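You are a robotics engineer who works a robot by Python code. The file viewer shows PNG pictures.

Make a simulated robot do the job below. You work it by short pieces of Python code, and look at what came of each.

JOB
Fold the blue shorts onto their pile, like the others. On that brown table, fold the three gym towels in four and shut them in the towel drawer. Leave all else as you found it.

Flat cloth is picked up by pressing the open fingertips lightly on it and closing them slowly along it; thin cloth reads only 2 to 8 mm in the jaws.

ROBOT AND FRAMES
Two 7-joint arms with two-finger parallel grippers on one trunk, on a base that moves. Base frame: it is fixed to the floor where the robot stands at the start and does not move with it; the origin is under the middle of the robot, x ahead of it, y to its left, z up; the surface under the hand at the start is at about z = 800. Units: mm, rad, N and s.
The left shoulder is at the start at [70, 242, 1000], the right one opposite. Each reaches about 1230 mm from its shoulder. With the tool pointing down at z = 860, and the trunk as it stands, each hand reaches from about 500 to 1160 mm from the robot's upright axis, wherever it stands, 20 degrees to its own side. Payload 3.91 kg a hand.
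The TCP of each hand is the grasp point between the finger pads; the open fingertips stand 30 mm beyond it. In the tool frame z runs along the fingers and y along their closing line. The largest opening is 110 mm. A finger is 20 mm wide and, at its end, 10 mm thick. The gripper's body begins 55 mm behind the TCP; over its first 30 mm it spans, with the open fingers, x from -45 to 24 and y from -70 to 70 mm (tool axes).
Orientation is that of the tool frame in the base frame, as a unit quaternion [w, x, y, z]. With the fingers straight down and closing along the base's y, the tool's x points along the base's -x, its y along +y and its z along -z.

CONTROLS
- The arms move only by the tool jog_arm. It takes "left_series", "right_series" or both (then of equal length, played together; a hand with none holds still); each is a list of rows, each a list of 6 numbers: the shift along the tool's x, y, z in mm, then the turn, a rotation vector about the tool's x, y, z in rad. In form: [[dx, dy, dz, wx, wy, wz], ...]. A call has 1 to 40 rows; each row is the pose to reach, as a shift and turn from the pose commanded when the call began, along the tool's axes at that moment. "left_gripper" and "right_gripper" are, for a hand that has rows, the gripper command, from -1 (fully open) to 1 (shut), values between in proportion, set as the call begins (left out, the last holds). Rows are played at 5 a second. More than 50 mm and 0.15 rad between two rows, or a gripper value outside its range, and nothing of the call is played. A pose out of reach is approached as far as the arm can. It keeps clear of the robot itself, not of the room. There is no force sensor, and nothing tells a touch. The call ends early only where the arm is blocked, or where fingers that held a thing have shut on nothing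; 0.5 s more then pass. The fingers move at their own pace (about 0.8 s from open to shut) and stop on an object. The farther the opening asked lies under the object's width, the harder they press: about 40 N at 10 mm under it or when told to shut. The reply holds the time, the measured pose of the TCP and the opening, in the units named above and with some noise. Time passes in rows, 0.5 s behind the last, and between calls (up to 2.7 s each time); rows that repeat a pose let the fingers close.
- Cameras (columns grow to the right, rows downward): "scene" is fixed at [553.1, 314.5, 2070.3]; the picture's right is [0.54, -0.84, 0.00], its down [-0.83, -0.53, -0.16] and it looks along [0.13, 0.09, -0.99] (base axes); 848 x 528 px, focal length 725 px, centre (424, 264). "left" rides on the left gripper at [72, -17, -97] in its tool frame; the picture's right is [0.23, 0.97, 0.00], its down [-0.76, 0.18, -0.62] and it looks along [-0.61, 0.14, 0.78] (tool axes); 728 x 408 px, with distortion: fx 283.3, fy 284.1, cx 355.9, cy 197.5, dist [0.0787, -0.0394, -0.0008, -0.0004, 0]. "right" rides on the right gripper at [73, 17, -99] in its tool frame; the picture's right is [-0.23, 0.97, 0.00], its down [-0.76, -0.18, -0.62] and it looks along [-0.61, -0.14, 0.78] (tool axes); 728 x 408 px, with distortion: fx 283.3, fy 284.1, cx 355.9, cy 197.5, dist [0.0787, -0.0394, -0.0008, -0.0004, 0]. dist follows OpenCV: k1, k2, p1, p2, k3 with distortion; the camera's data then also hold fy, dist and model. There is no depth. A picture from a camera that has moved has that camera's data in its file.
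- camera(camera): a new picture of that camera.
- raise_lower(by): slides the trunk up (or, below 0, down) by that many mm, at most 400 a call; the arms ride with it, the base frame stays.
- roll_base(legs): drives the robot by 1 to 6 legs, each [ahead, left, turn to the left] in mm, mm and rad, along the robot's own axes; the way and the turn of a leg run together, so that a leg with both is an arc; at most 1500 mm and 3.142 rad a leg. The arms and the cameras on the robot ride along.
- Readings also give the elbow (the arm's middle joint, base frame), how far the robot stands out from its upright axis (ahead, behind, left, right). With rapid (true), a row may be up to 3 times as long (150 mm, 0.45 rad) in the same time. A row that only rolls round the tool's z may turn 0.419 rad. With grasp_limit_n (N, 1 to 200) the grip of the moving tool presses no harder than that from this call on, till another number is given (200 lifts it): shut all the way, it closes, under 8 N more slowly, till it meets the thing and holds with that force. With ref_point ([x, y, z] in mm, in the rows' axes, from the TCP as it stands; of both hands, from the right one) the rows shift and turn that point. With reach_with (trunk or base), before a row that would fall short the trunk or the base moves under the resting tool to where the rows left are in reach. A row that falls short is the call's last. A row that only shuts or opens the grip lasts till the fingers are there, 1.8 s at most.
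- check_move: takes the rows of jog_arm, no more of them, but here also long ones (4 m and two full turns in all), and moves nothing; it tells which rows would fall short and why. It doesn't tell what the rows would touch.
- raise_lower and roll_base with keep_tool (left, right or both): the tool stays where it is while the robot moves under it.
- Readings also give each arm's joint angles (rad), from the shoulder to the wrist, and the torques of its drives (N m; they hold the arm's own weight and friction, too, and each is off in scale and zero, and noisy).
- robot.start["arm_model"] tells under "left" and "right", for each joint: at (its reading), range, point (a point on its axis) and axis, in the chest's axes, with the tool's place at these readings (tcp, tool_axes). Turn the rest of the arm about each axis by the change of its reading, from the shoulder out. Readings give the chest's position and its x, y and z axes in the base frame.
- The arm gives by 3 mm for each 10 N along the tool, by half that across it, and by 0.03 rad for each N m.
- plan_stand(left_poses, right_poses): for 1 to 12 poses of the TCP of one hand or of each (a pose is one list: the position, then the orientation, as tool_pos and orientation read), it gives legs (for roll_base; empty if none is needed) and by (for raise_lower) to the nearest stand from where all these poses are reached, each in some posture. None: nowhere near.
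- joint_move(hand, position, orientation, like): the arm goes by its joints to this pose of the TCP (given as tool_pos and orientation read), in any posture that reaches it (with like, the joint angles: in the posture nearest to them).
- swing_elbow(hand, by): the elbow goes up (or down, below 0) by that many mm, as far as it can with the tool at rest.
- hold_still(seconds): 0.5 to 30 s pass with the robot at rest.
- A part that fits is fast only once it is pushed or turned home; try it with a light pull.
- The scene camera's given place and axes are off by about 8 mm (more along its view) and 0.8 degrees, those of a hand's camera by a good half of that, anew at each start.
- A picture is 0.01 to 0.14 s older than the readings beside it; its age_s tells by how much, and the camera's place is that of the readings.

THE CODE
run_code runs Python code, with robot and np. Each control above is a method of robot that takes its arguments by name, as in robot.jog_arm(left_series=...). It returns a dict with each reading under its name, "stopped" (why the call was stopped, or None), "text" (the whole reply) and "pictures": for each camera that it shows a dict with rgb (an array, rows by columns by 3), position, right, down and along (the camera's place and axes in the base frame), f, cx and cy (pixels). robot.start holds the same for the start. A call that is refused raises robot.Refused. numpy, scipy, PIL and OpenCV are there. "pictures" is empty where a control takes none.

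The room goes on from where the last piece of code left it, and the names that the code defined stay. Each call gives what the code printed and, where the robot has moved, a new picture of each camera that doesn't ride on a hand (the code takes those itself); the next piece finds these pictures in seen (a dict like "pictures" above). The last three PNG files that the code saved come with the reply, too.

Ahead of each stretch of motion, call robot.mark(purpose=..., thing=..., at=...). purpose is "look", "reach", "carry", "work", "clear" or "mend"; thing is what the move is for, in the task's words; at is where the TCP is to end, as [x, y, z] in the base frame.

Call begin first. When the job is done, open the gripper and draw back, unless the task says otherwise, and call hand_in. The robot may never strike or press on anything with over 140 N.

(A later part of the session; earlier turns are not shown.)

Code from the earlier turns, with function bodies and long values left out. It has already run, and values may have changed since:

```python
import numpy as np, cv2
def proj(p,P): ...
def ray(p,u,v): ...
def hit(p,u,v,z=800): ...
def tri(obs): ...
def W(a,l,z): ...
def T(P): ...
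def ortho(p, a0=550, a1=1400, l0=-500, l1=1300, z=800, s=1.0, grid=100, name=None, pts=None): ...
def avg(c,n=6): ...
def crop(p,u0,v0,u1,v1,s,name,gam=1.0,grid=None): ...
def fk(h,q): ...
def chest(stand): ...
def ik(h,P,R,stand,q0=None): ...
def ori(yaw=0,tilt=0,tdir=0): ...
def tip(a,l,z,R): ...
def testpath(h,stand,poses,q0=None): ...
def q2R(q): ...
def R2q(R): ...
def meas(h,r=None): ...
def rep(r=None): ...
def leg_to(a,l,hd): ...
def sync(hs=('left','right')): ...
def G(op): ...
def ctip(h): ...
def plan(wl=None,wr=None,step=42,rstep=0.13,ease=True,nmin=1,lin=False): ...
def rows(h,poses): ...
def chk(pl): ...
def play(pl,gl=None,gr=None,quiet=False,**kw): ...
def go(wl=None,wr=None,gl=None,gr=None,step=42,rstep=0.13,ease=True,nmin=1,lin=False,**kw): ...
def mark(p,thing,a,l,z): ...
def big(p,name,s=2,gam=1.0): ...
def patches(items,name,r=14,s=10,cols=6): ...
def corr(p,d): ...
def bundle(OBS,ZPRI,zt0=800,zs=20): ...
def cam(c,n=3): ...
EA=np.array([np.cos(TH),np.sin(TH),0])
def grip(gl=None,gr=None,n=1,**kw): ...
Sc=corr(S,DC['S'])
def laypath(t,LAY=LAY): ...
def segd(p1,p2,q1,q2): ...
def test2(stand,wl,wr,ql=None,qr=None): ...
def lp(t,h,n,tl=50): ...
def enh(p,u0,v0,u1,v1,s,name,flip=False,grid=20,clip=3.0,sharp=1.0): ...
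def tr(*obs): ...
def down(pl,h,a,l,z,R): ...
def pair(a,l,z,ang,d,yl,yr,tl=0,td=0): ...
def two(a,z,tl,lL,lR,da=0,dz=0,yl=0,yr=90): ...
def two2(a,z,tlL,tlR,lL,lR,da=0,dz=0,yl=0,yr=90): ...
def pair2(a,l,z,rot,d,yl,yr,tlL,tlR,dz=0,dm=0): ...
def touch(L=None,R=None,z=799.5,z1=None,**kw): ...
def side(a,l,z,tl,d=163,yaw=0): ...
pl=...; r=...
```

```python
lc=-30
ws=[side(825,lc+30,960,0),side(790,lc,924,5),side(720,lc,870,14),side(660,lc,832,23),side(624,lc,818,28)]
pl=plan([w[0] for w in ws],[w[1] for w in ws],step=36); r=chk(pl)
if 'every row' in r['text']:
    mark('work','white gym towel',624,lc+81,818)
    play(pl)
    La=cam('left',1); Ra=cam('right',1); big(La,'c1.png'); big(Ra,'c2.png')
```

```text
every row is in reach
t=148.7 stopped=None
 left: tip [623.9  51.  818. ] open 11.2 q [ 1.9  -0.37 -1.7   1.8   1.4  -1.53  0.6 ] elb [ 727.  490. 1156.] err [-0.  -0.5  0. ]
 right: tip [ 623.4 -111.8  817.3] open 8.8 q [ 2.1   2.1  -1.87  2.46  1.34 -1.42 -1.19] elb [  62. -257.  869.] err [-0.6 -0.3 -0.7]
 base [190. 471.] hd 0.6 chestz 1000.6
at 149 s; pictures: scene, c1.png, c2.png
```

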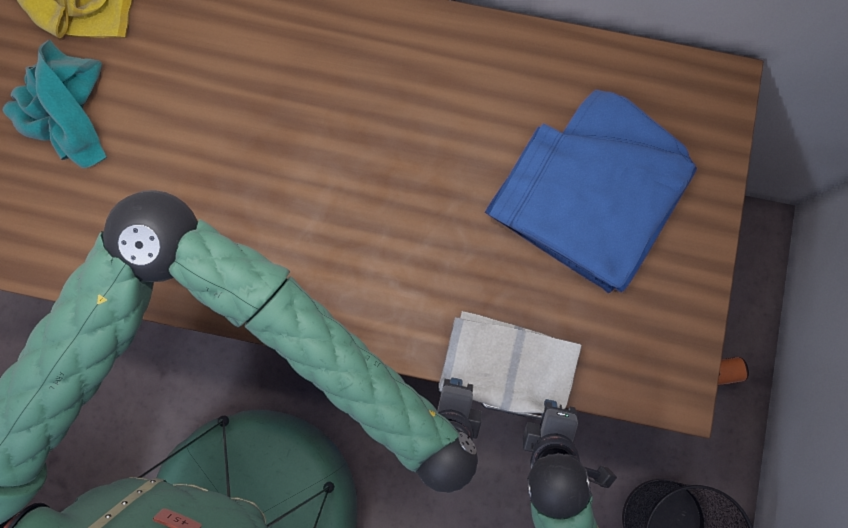

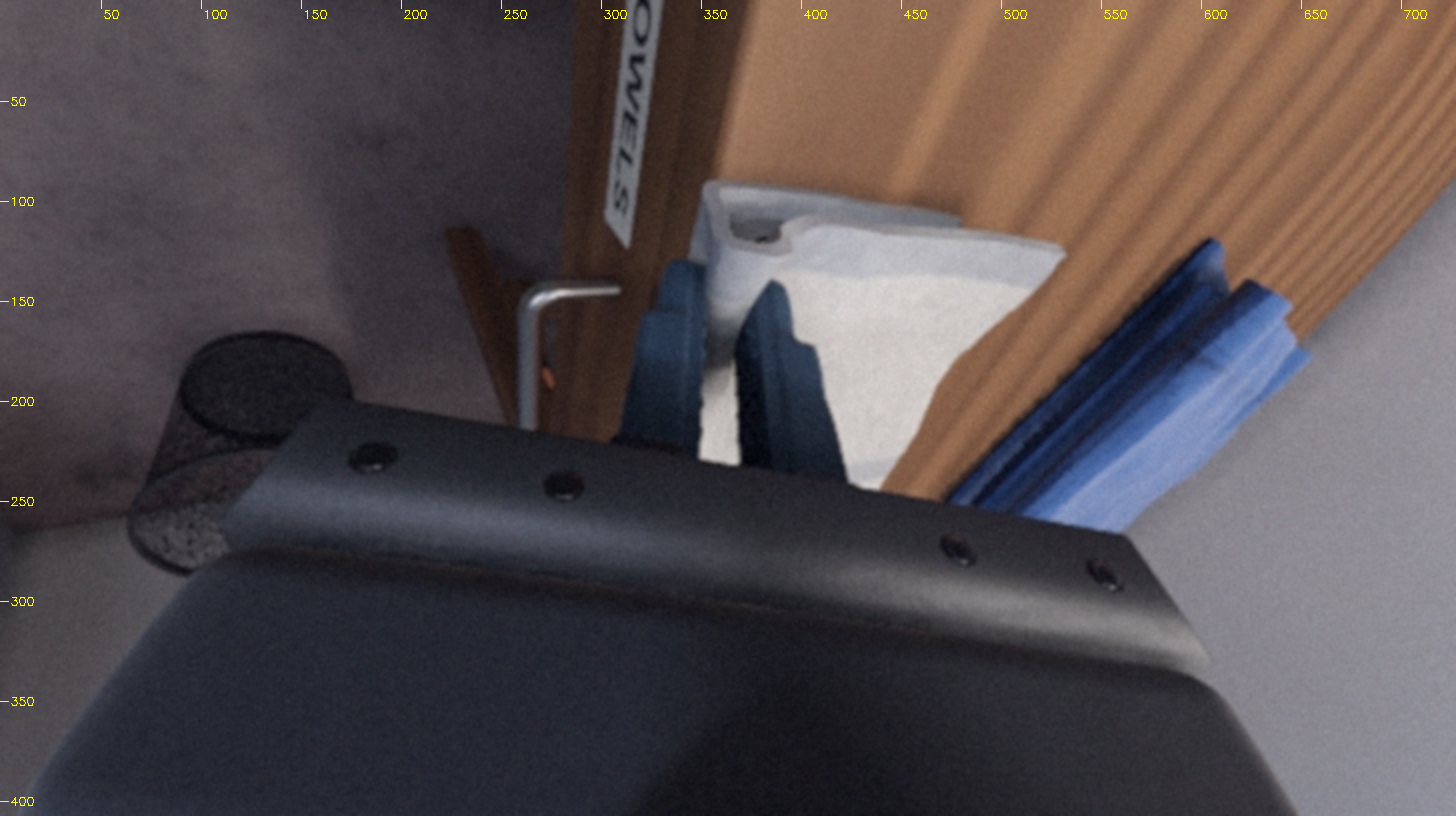

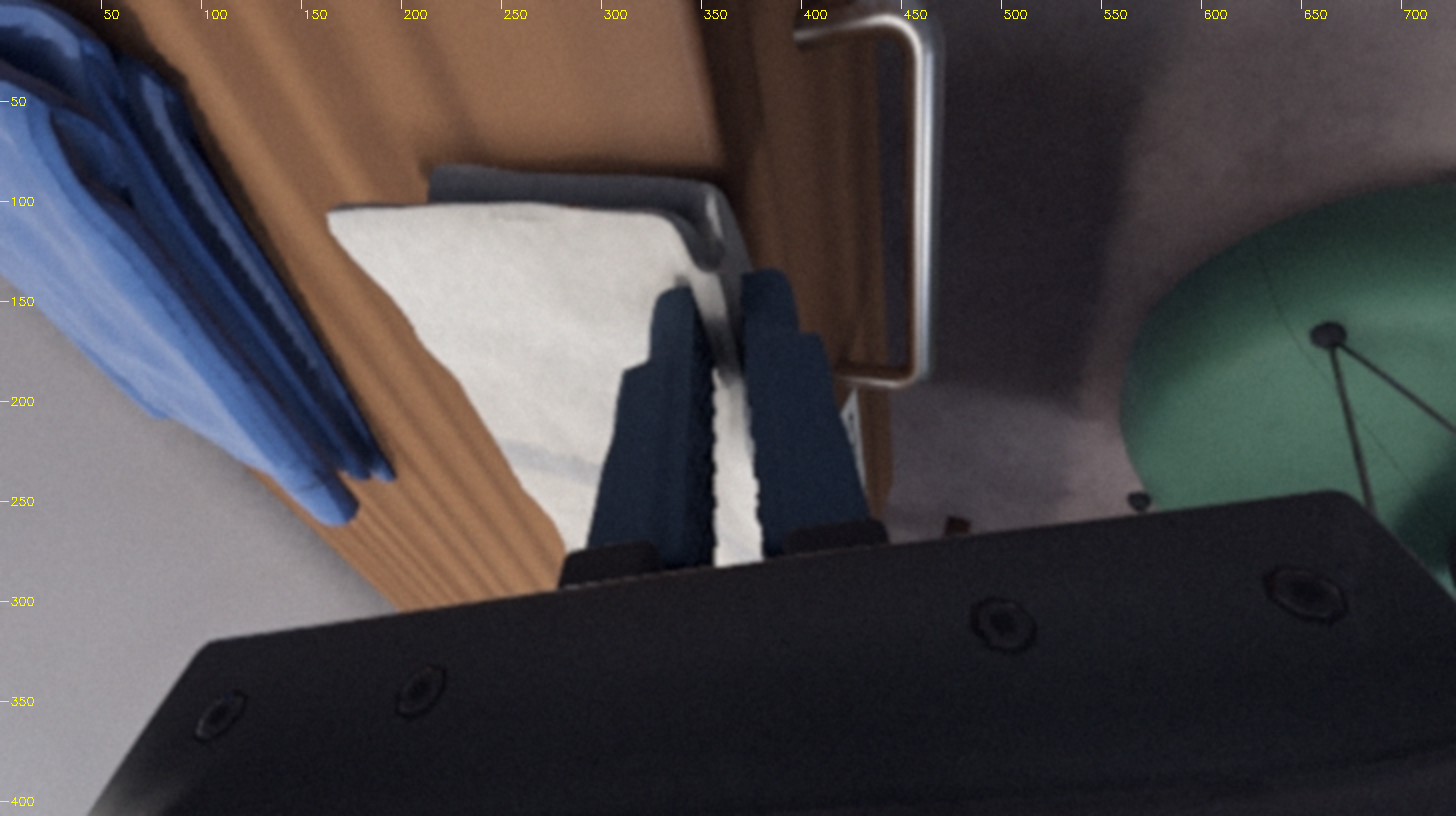

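```python
LD=cam('left',4); RD=cam('right',4); SD=cam('scene',3)
print('ends',T(hit(LD,479,110,803)).round(0),T(hit(LD,531,127,810)).round(0),T(hit(RD,214,84,804)).round(0),T(hit(RD,163,106,812)).round(0))
print('handle left bend'); tr((LD,266,149),(RD,456,186),(Sc,487,404))
print('handle right bend'); tr((RD,456,15),(Sc,555,418))
print('left foot'); tr((LD,309,144),(RD,420,186))
for a in (627,635,645):
    def hita(p,u,v,a):
        d=ray(p,u,v); return T(p['position']+d*(a-p['position']@EA)/(d@EA)).round(0)
    print(a,'front bottom',hita(LD,283,100,a),hita(RD,438,100,a),'label',hita(LD,301,107,a),hita(LD,313,123,a),'foot',hita(LD,309,144,a),hita(RD,397,18,a))
enh(LD,200,0,420,240,5,'c1.png',clip=3,sharp=0.3); enh(RD,330,0,520,280,5,'c2.png',clip=3,sharp=0.3)
```

```text
ends [725.  68. 803.] [788.  57. 810.] [ 724. -145.  804.] [ 777. -135.  812.]
handle left bend
[604.8 -14.4 710.9] [[1.2, 1.6], [3.2, -0.4], [-0.5, -1.1]]
handle right bend
[ 604.9 -142.2  714.1] [[2.5, 1.4], [0.7, -0.6]]
left foot
[641.4  -8.7 711.4] [[-1.2, -0.2], [-1.2, 0.2]]
627 front bottom [627.  17. 676.] [627. -81. 686.] label [627.  31. 721.] [627.  31. 748.] foot [627.  12. 746.] [ 627. -153.  752.]
635 front bottom [635.   6. 652.] [635. -70. 660.] label [635.  22. 701.] [635.  22. 730.] foot [635.   1. 728.] [ 635. -150.  733.]
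645 front bottom [645.  -7. 621.] [645. -56. 626.] label [645.  11. 676.] [645.  11. 708.] foot [645. -12. 706.] [ 645. -147.  709.]
at 149 s; pictures: c1.png, c2.png
```

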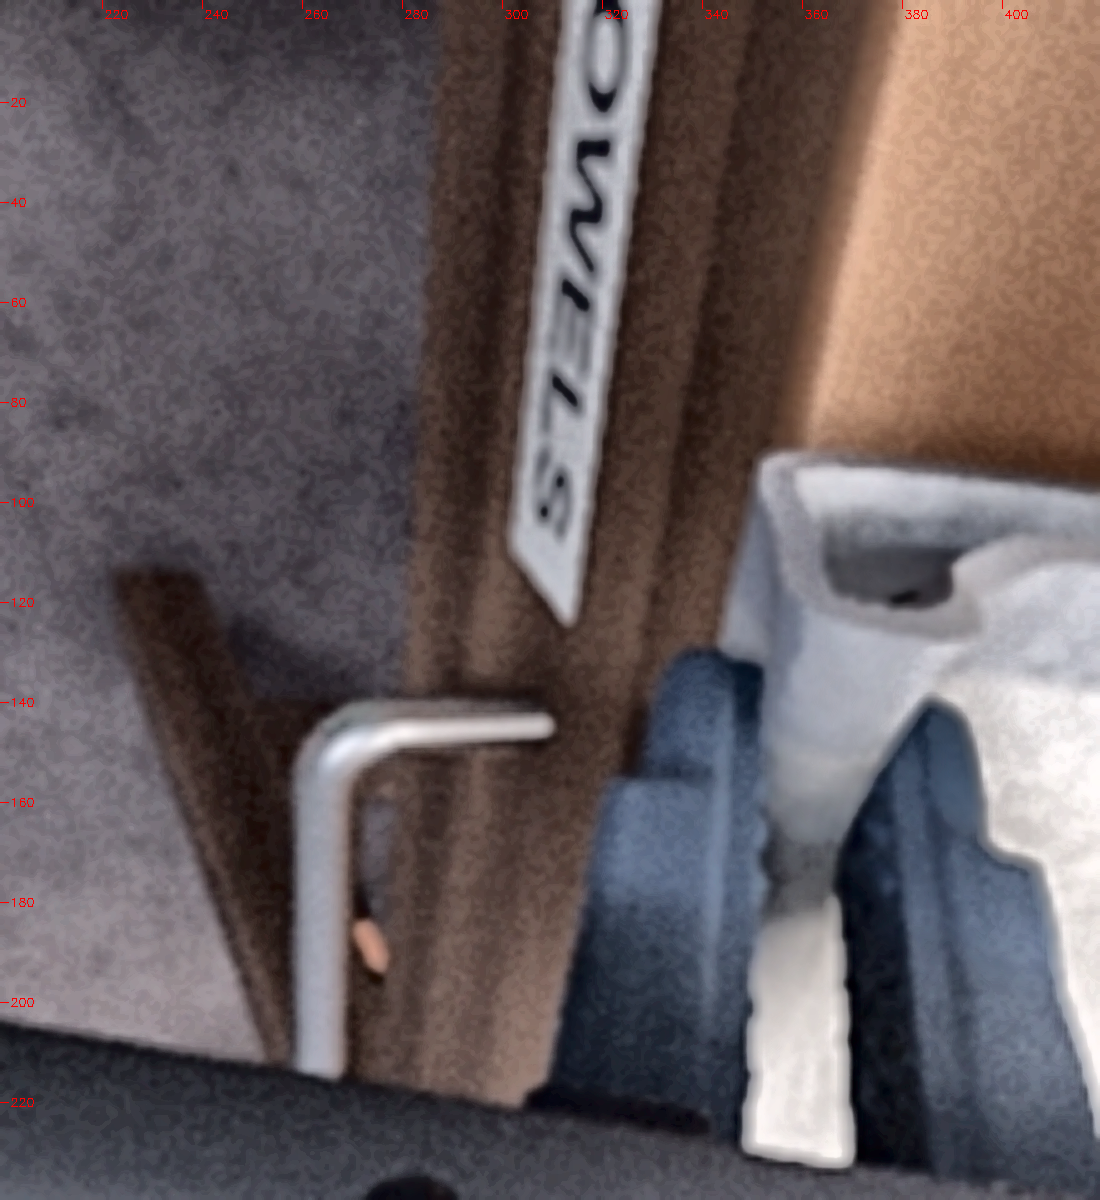

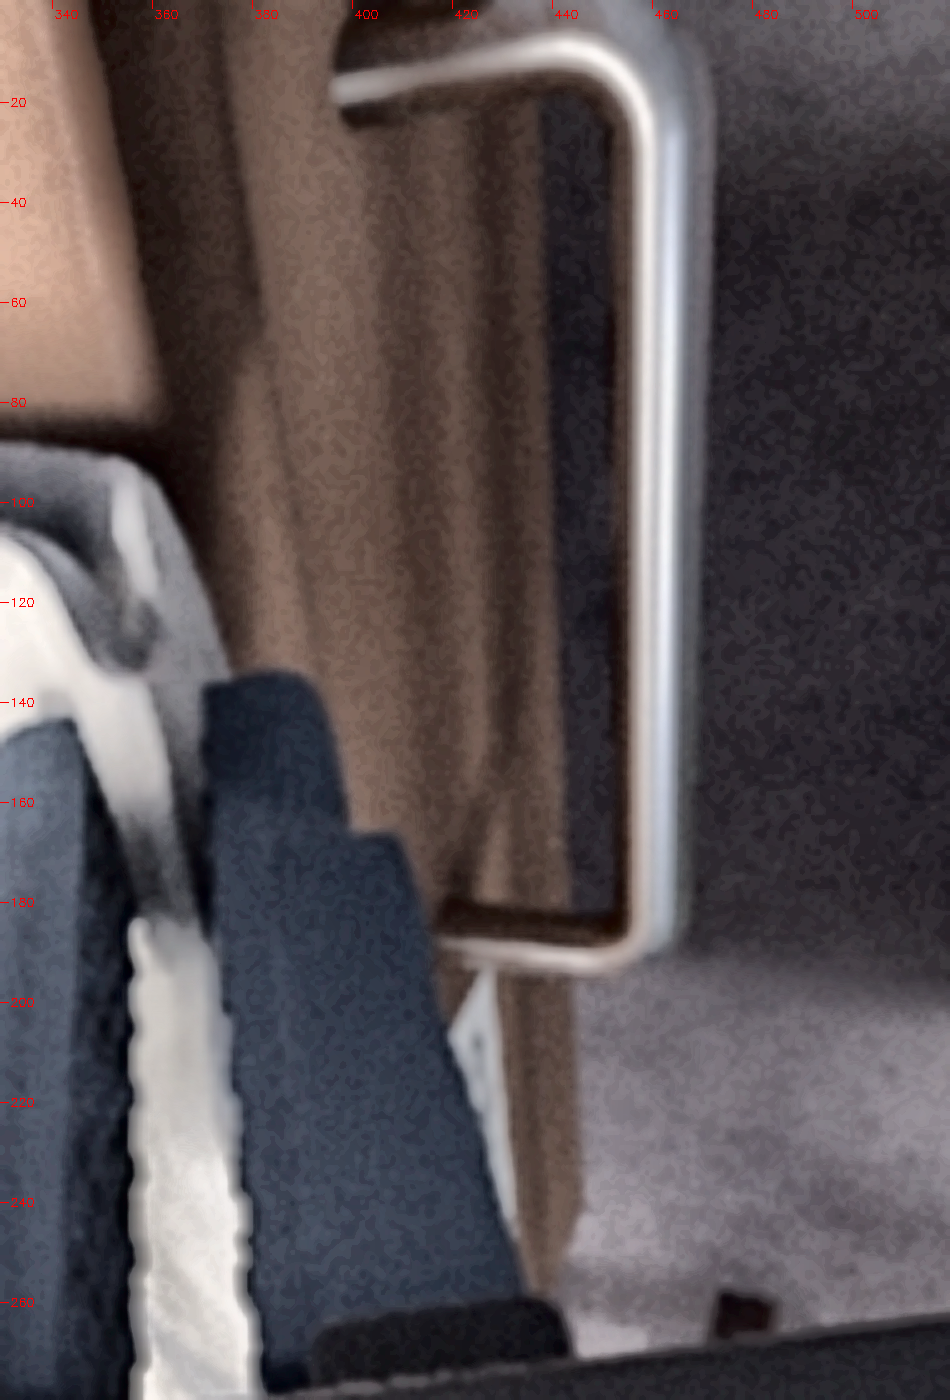

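```python
enh(SD,425,295,600,430,7,'c1.png',clip=1.5,sharp=0.5,grid=10)
enh(LD,330,70,560,200,6,'c2.png',clip=2,sharp=0.5); enh(RD,140,60,390,200,6,'c3.png',clip=2,sharp=0.5)
tr((RD,163,106),(SD,581,345)); tr((LD,531,127),(SD,461,312)); tr((LD,479,110),(SD,453,319))
```

```text
[ 733.7 -142.6  832. ] [[2.2, 1.9], [0.8, -0.1]]
[747.4  67.8 829.8] [[-0.7, 0.9], [-0.3, -0.2]]
[733.7  71.6 798.2] [[5.9, -7.9], [3.1, 1.7]]
at 149 s; pictures: c1.png, c2.png, c3.png
```

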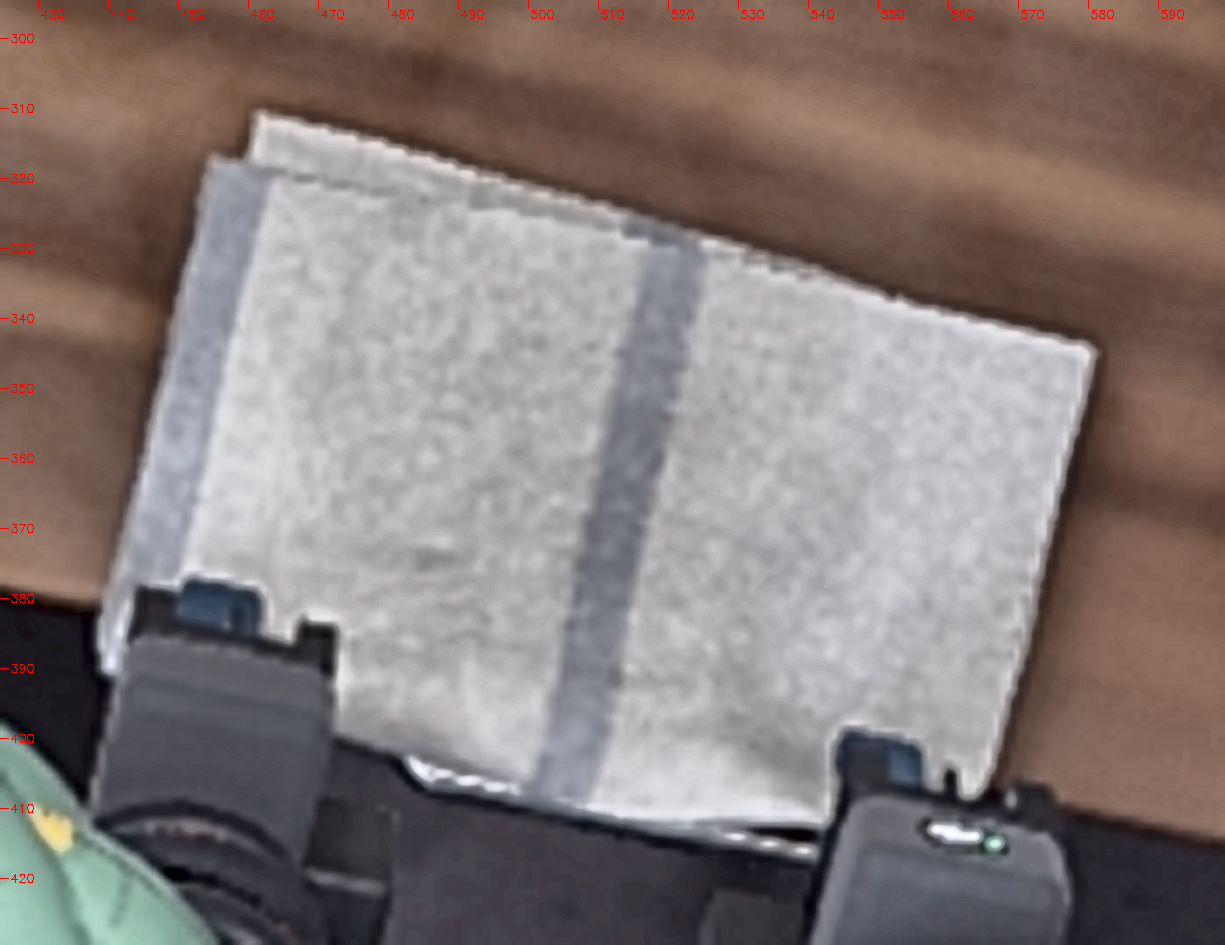

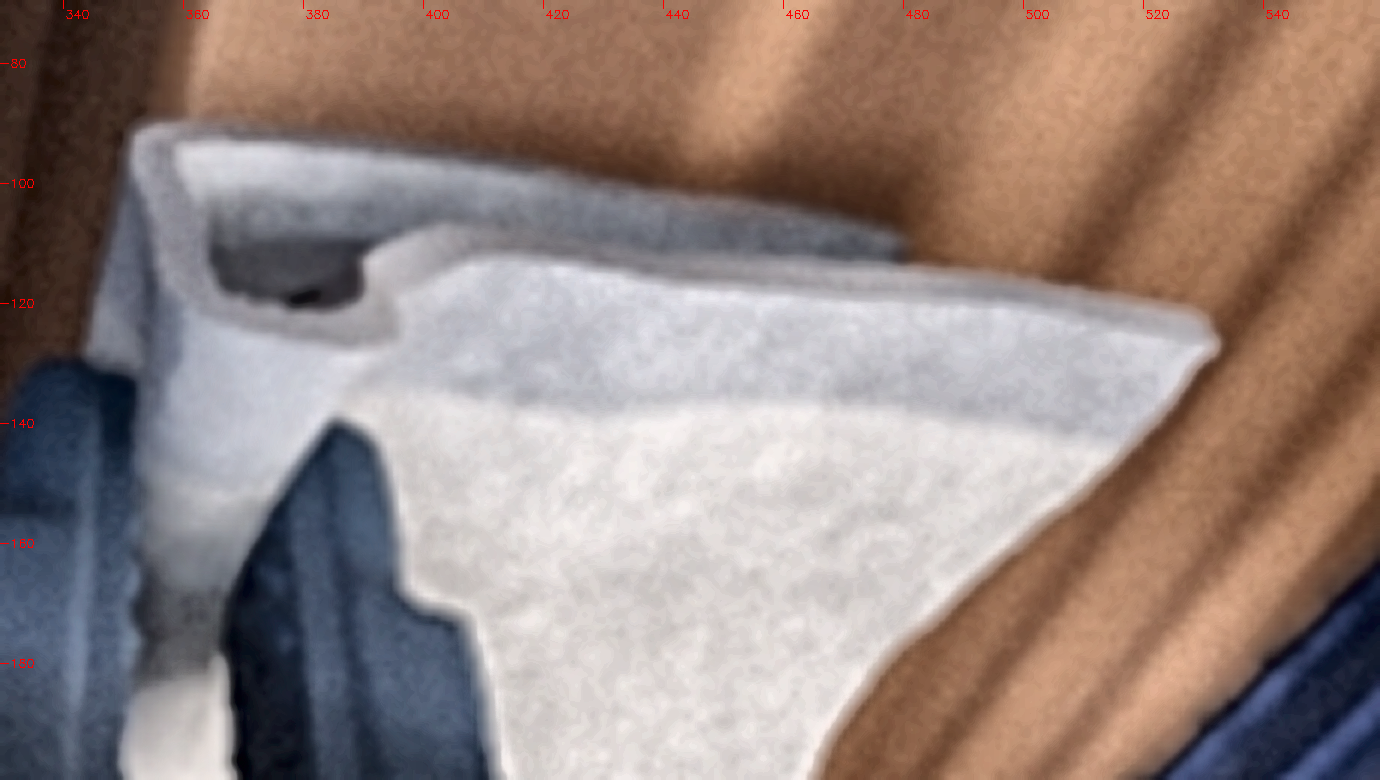

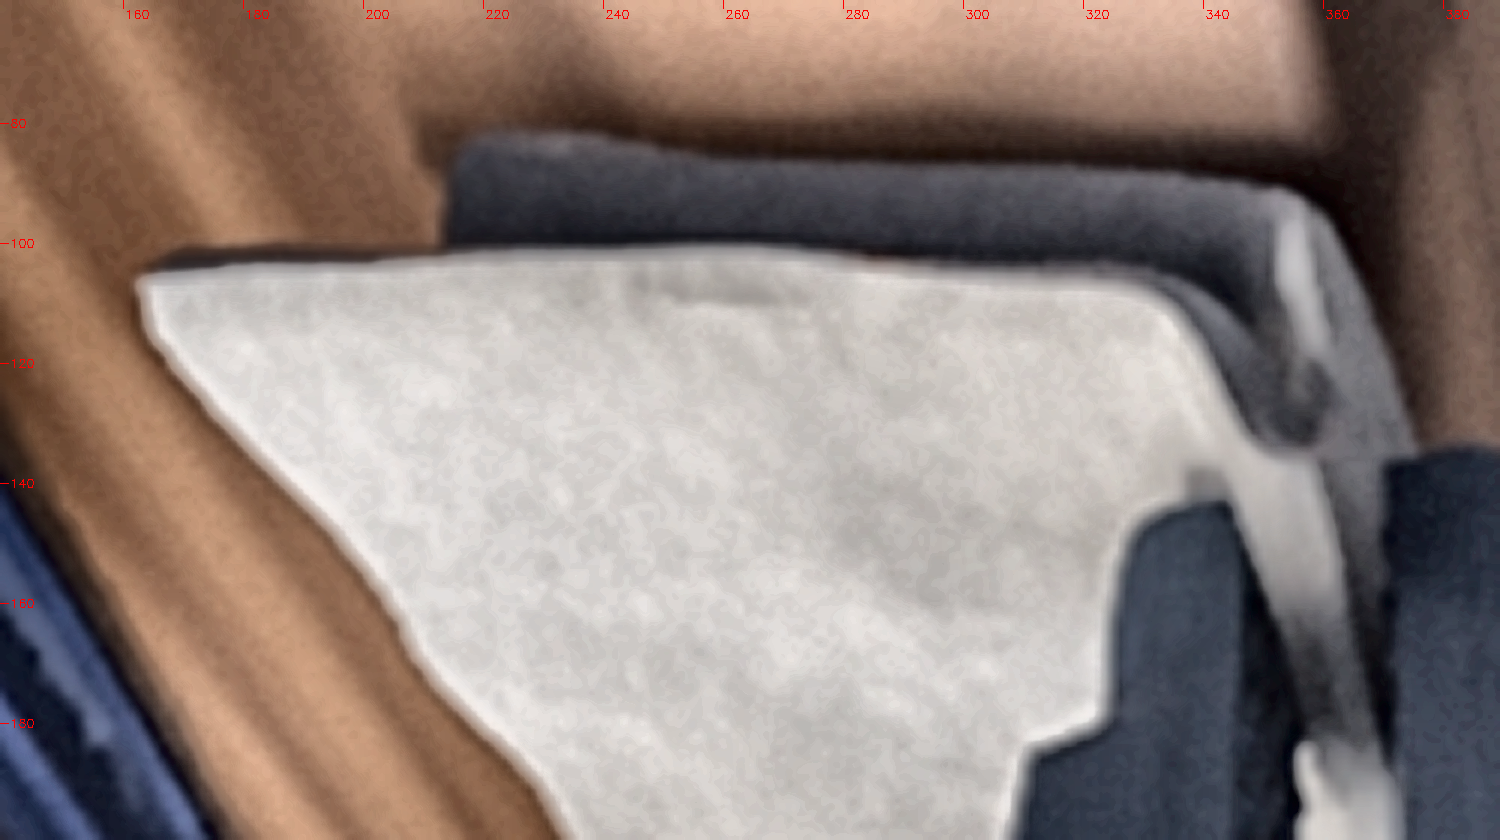

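```python
tr((LD,532,127),(SD,454.5,316.5)); tr((RD,162,107),(SD,581,344.5))
tr((LD,464,178),(RD,258,228)); 
print(T(LD['position']),T(RD['position']))
big(LD,'c1.png',gam=0.8)
enh(LD,380,100,560,260,6,'c2.png',clip=2,sharp=0.5); enh(RD,140,90,340,290,6,'c3.png',clip=2,sharp=0.5)
```

```text
[736.3  74.3 836.2] [[2.9, -3.5], [1.3, 0.6]]
[ 734.5 -142.3  832.4] [[2.1, 1.8], [0.7, -0.1]]
[774.1  -5.4 796.5] [[5.6, 3.1], [5.6, -2.8]]
[544.16836608 124.33407473 929.44872215] [ 558.42532562 -179.11800015  915.48934114]
at 149 s; pictures: c1.png, c2.png, c3.png
```

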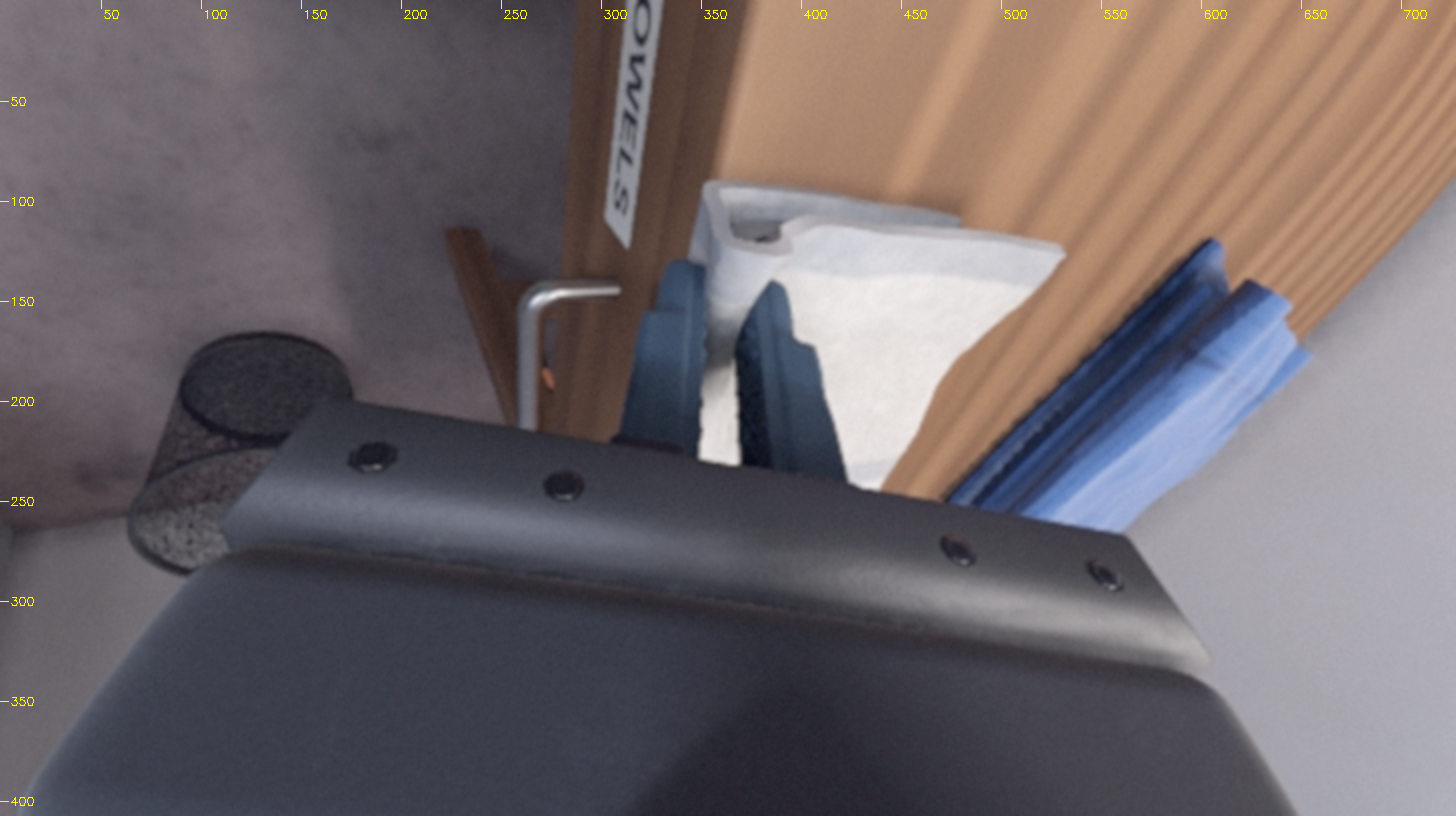

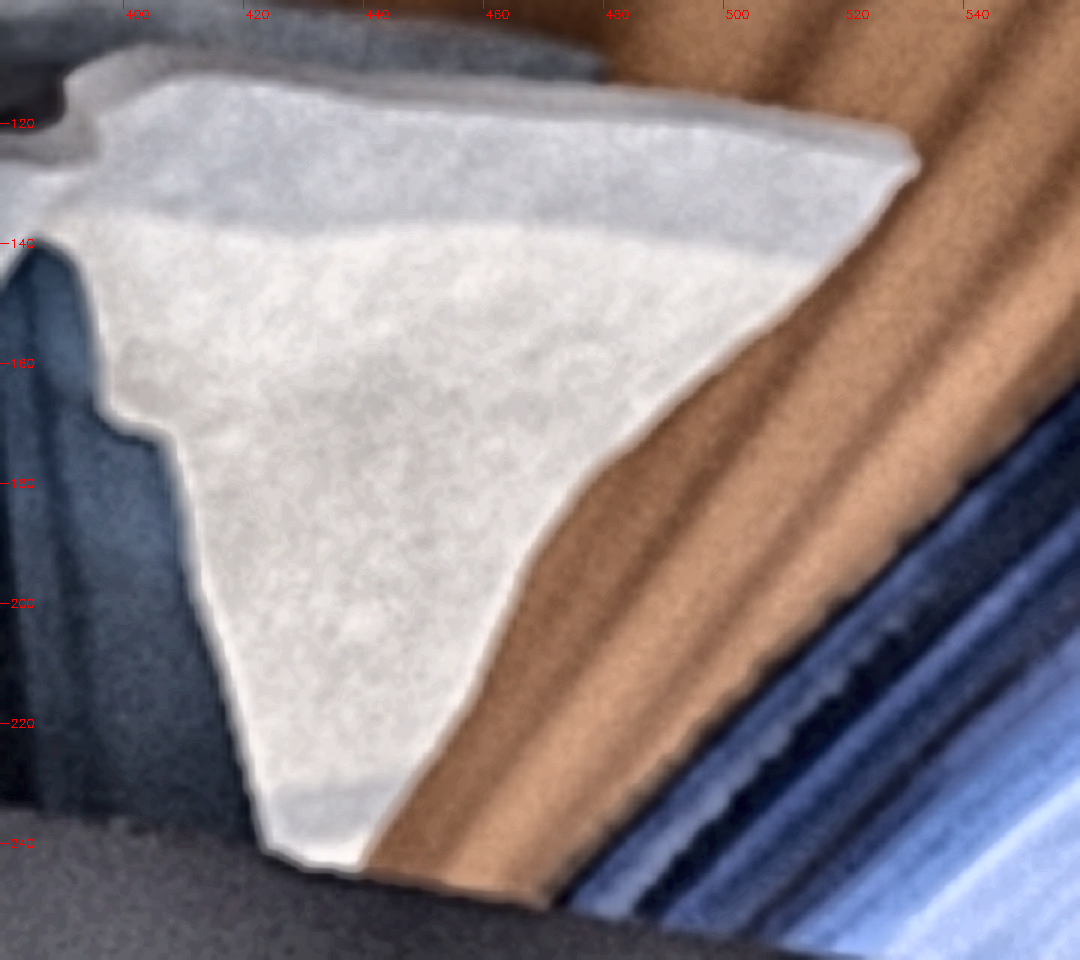

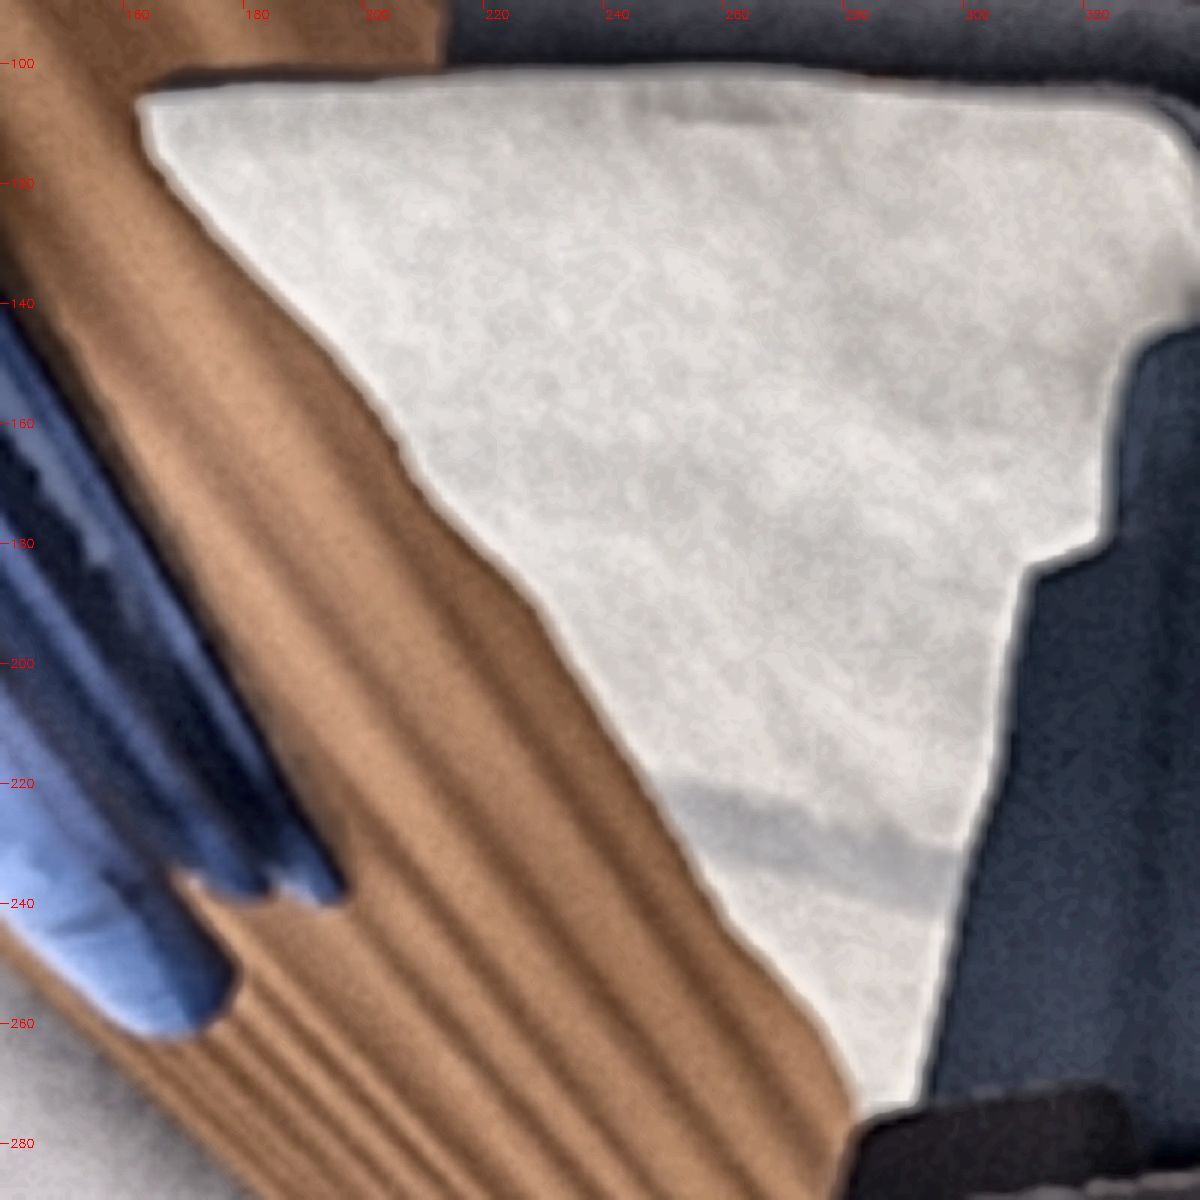

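```python
mark('clear','white gym towel',600,51,890)
w=side(621,lc,814,29); go([w[0]],[w[1]],ease=False,quiet=True)
grip(40,40,quiet=True)
ws=[side(608,lc,838,26),side(610,lc+5,885,12)]
pl=plan([w[0] for w in ws],[w[1] for w in ws],step=36,ease=False); r=chk(pl)
if 'every row' in r['text']:
    play(pl)
    La=cam('left',2); Ra=cam('right',2); big(La,'c1.png',gam=0.8); big(Ra,'c2.png',gam=0.8)
    Sa=cam('scene',3); enh(Sa,425,295,600,430,7,'c3.png',clip=1.5,sharp=0.5,grid=10)
```

```text
every row is in reach
t=151.9 stopped=None
 left: tip [610.5  56.4 883.9] open 40.0 q [ 1.85 -0.29 -1.53  1.75  1.63 -1.57  0.46] elb [ 745.  527. 1141.] err [ 0.5 -0.  -1.1]
 right: tip [ 610.8 -106.1  883.3] open 39.8 q [ 2.09  1.93 -1.7   2.38  1.61 -1.75 -1.09] elb [ 136. -292.  919.] err [ 0.8  0.3 -1.7]
 base [190. 471.] hd 0.6 chestz 998.1
at 152 s; pictures: scene, c1.png, c2.png, c3.png
```

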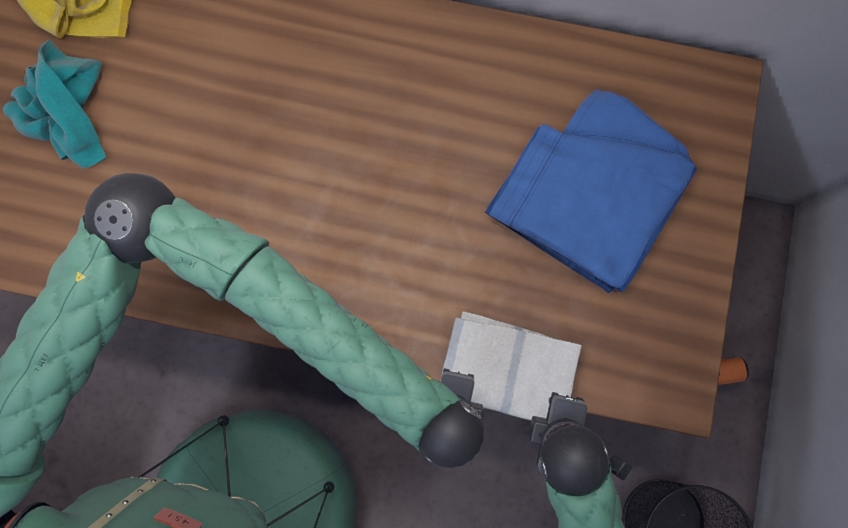

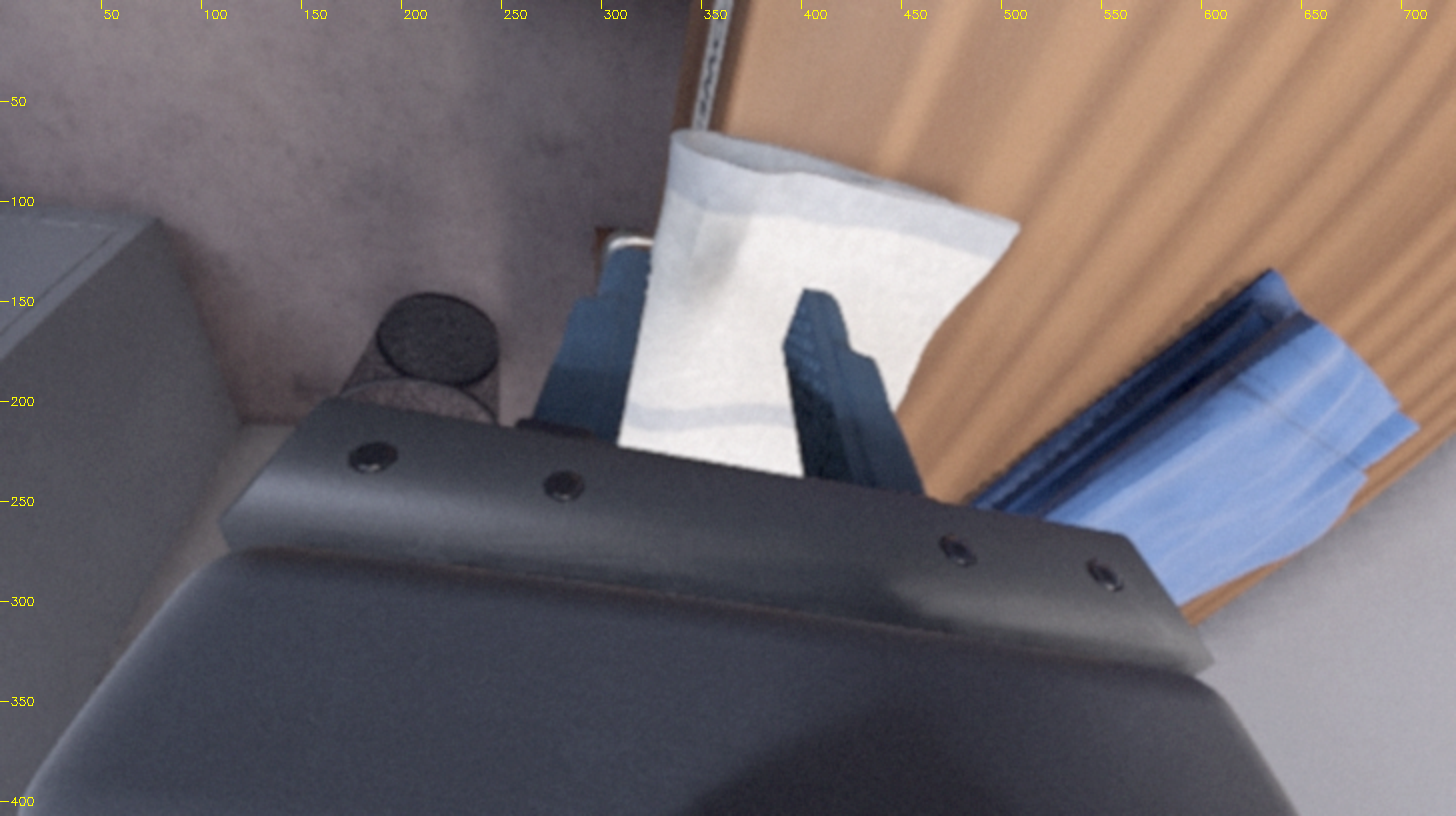

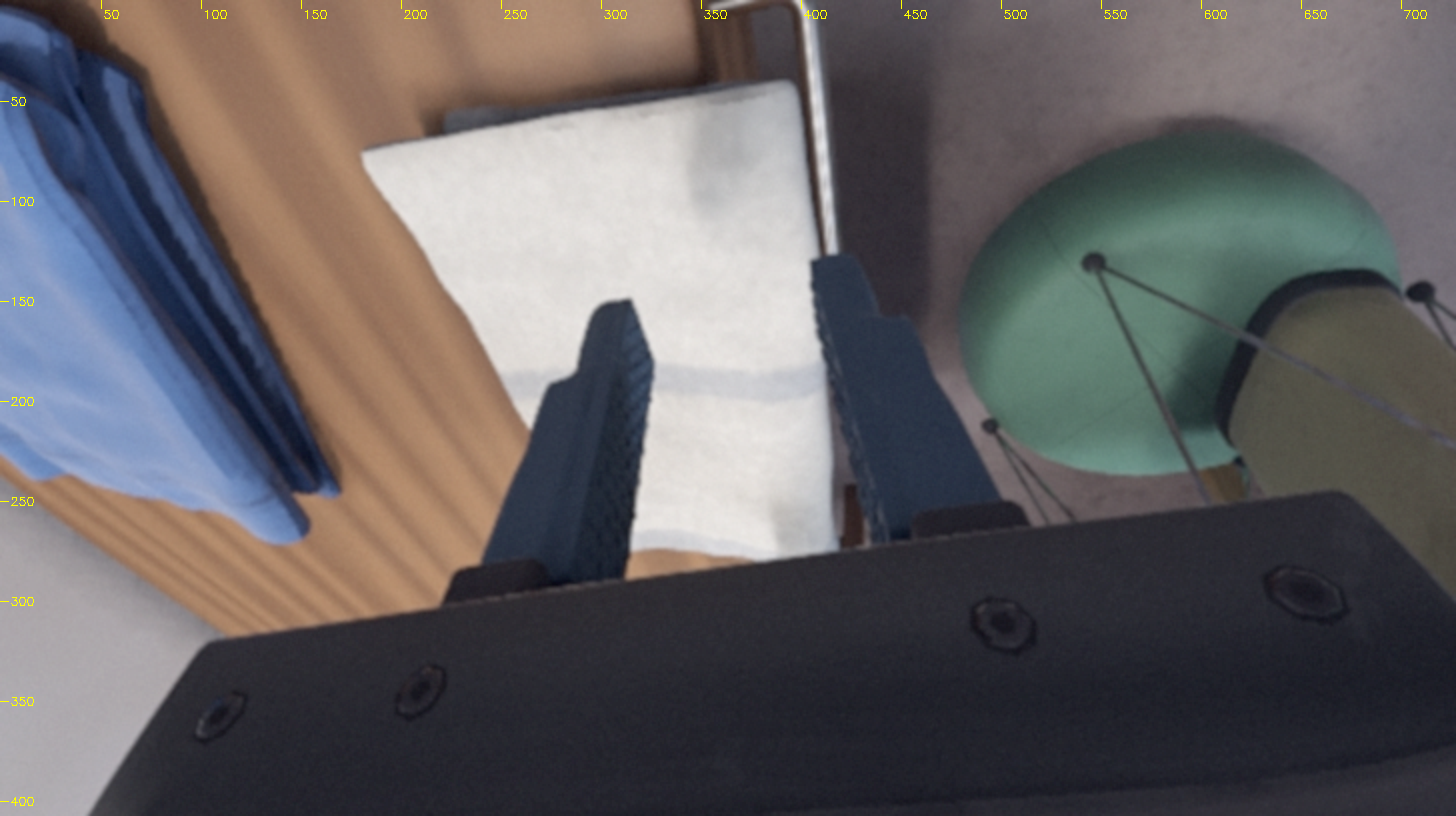

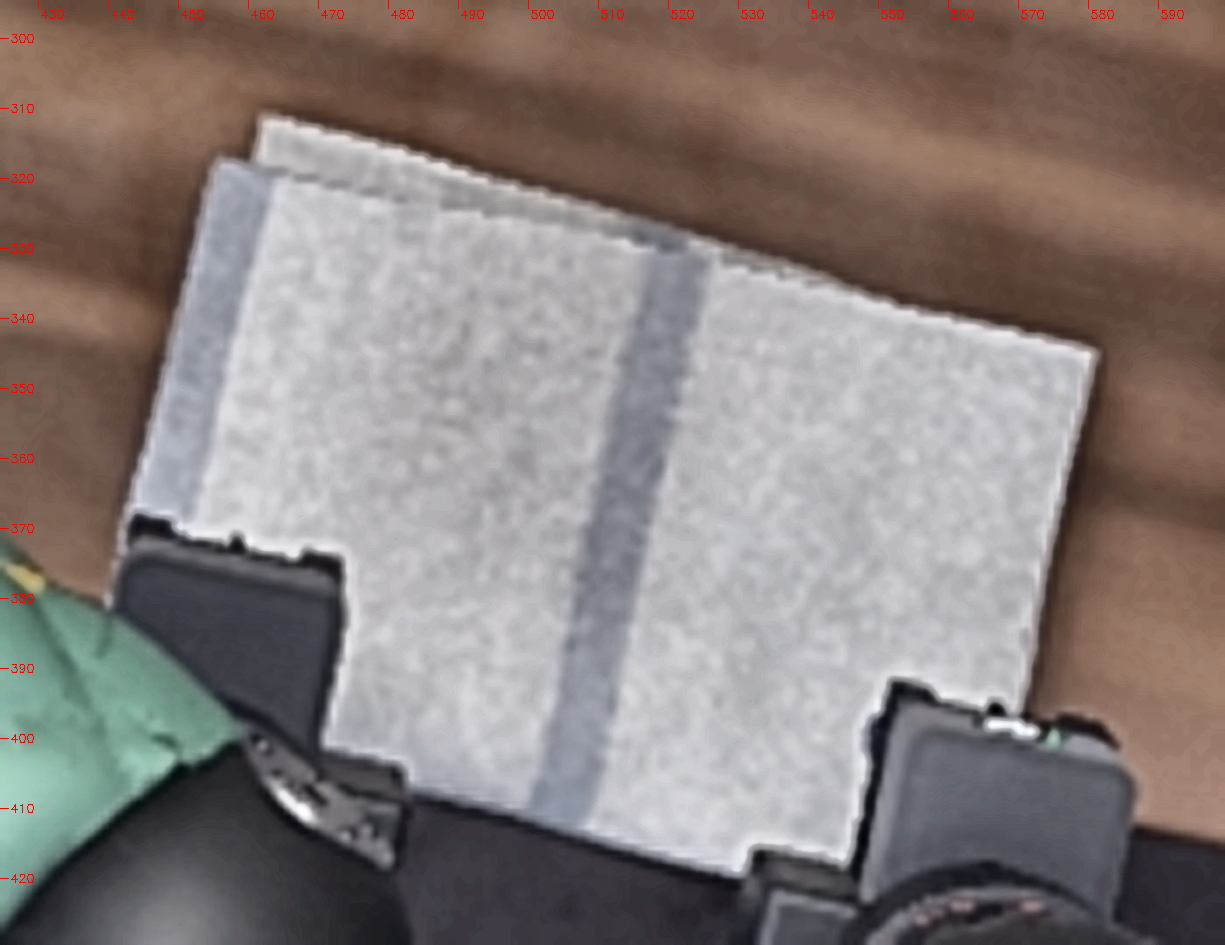

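```python
La=cam('left',5); Ra=cam('right',5)
enh(La,320,40,530,240,6,'c1.png',clip=2,sharp=0.5); enh(Ra,160,20,420,200,6,'c2.png',clip=3,sharp=0.5)
tr((La,509.5,112),(Sa,455.5,317)); tr((Ra,179.5,75),(Sa,581.5,344.5)); tr((Ra,179.5,75),(RD,162,107)); tr((La,509.5,112),(LD,532,127))
tr((Ra,223,55),(RD,217,82))
tr((Ra,252,186),(RD,249,222),(Sa,526,332)); tr((Ra,252,186),(Sa,526,332))
```

```text
[736.3  73.7 834.4] [[1.3, -1.3], [0.6, 0.3]]
[ 734.9 -143.5  830.4] [[1.9, 1.6], [0.7, -0.2]]
[ 731.9 -144.7  834.1] [[0.7, 0.9], [-0.9, -1.0]]
[732.8  73.2 837.6] [[-0.4, 0.6], [0.4, -0.7]]
[ 715.6 -146.8  807.3] [[0.2, 0.3], [-0.2, -0.3]]
[736.7 -48.3 825. ] [[-0.1, 1.7], [0.8, -1.3], [0.4, 0.0]]
[737.3 -48.3 822.9] [[0.6, 0.3], [0.3, -0.2]]
at 152 s; pictures: c1.png, c2.png
```

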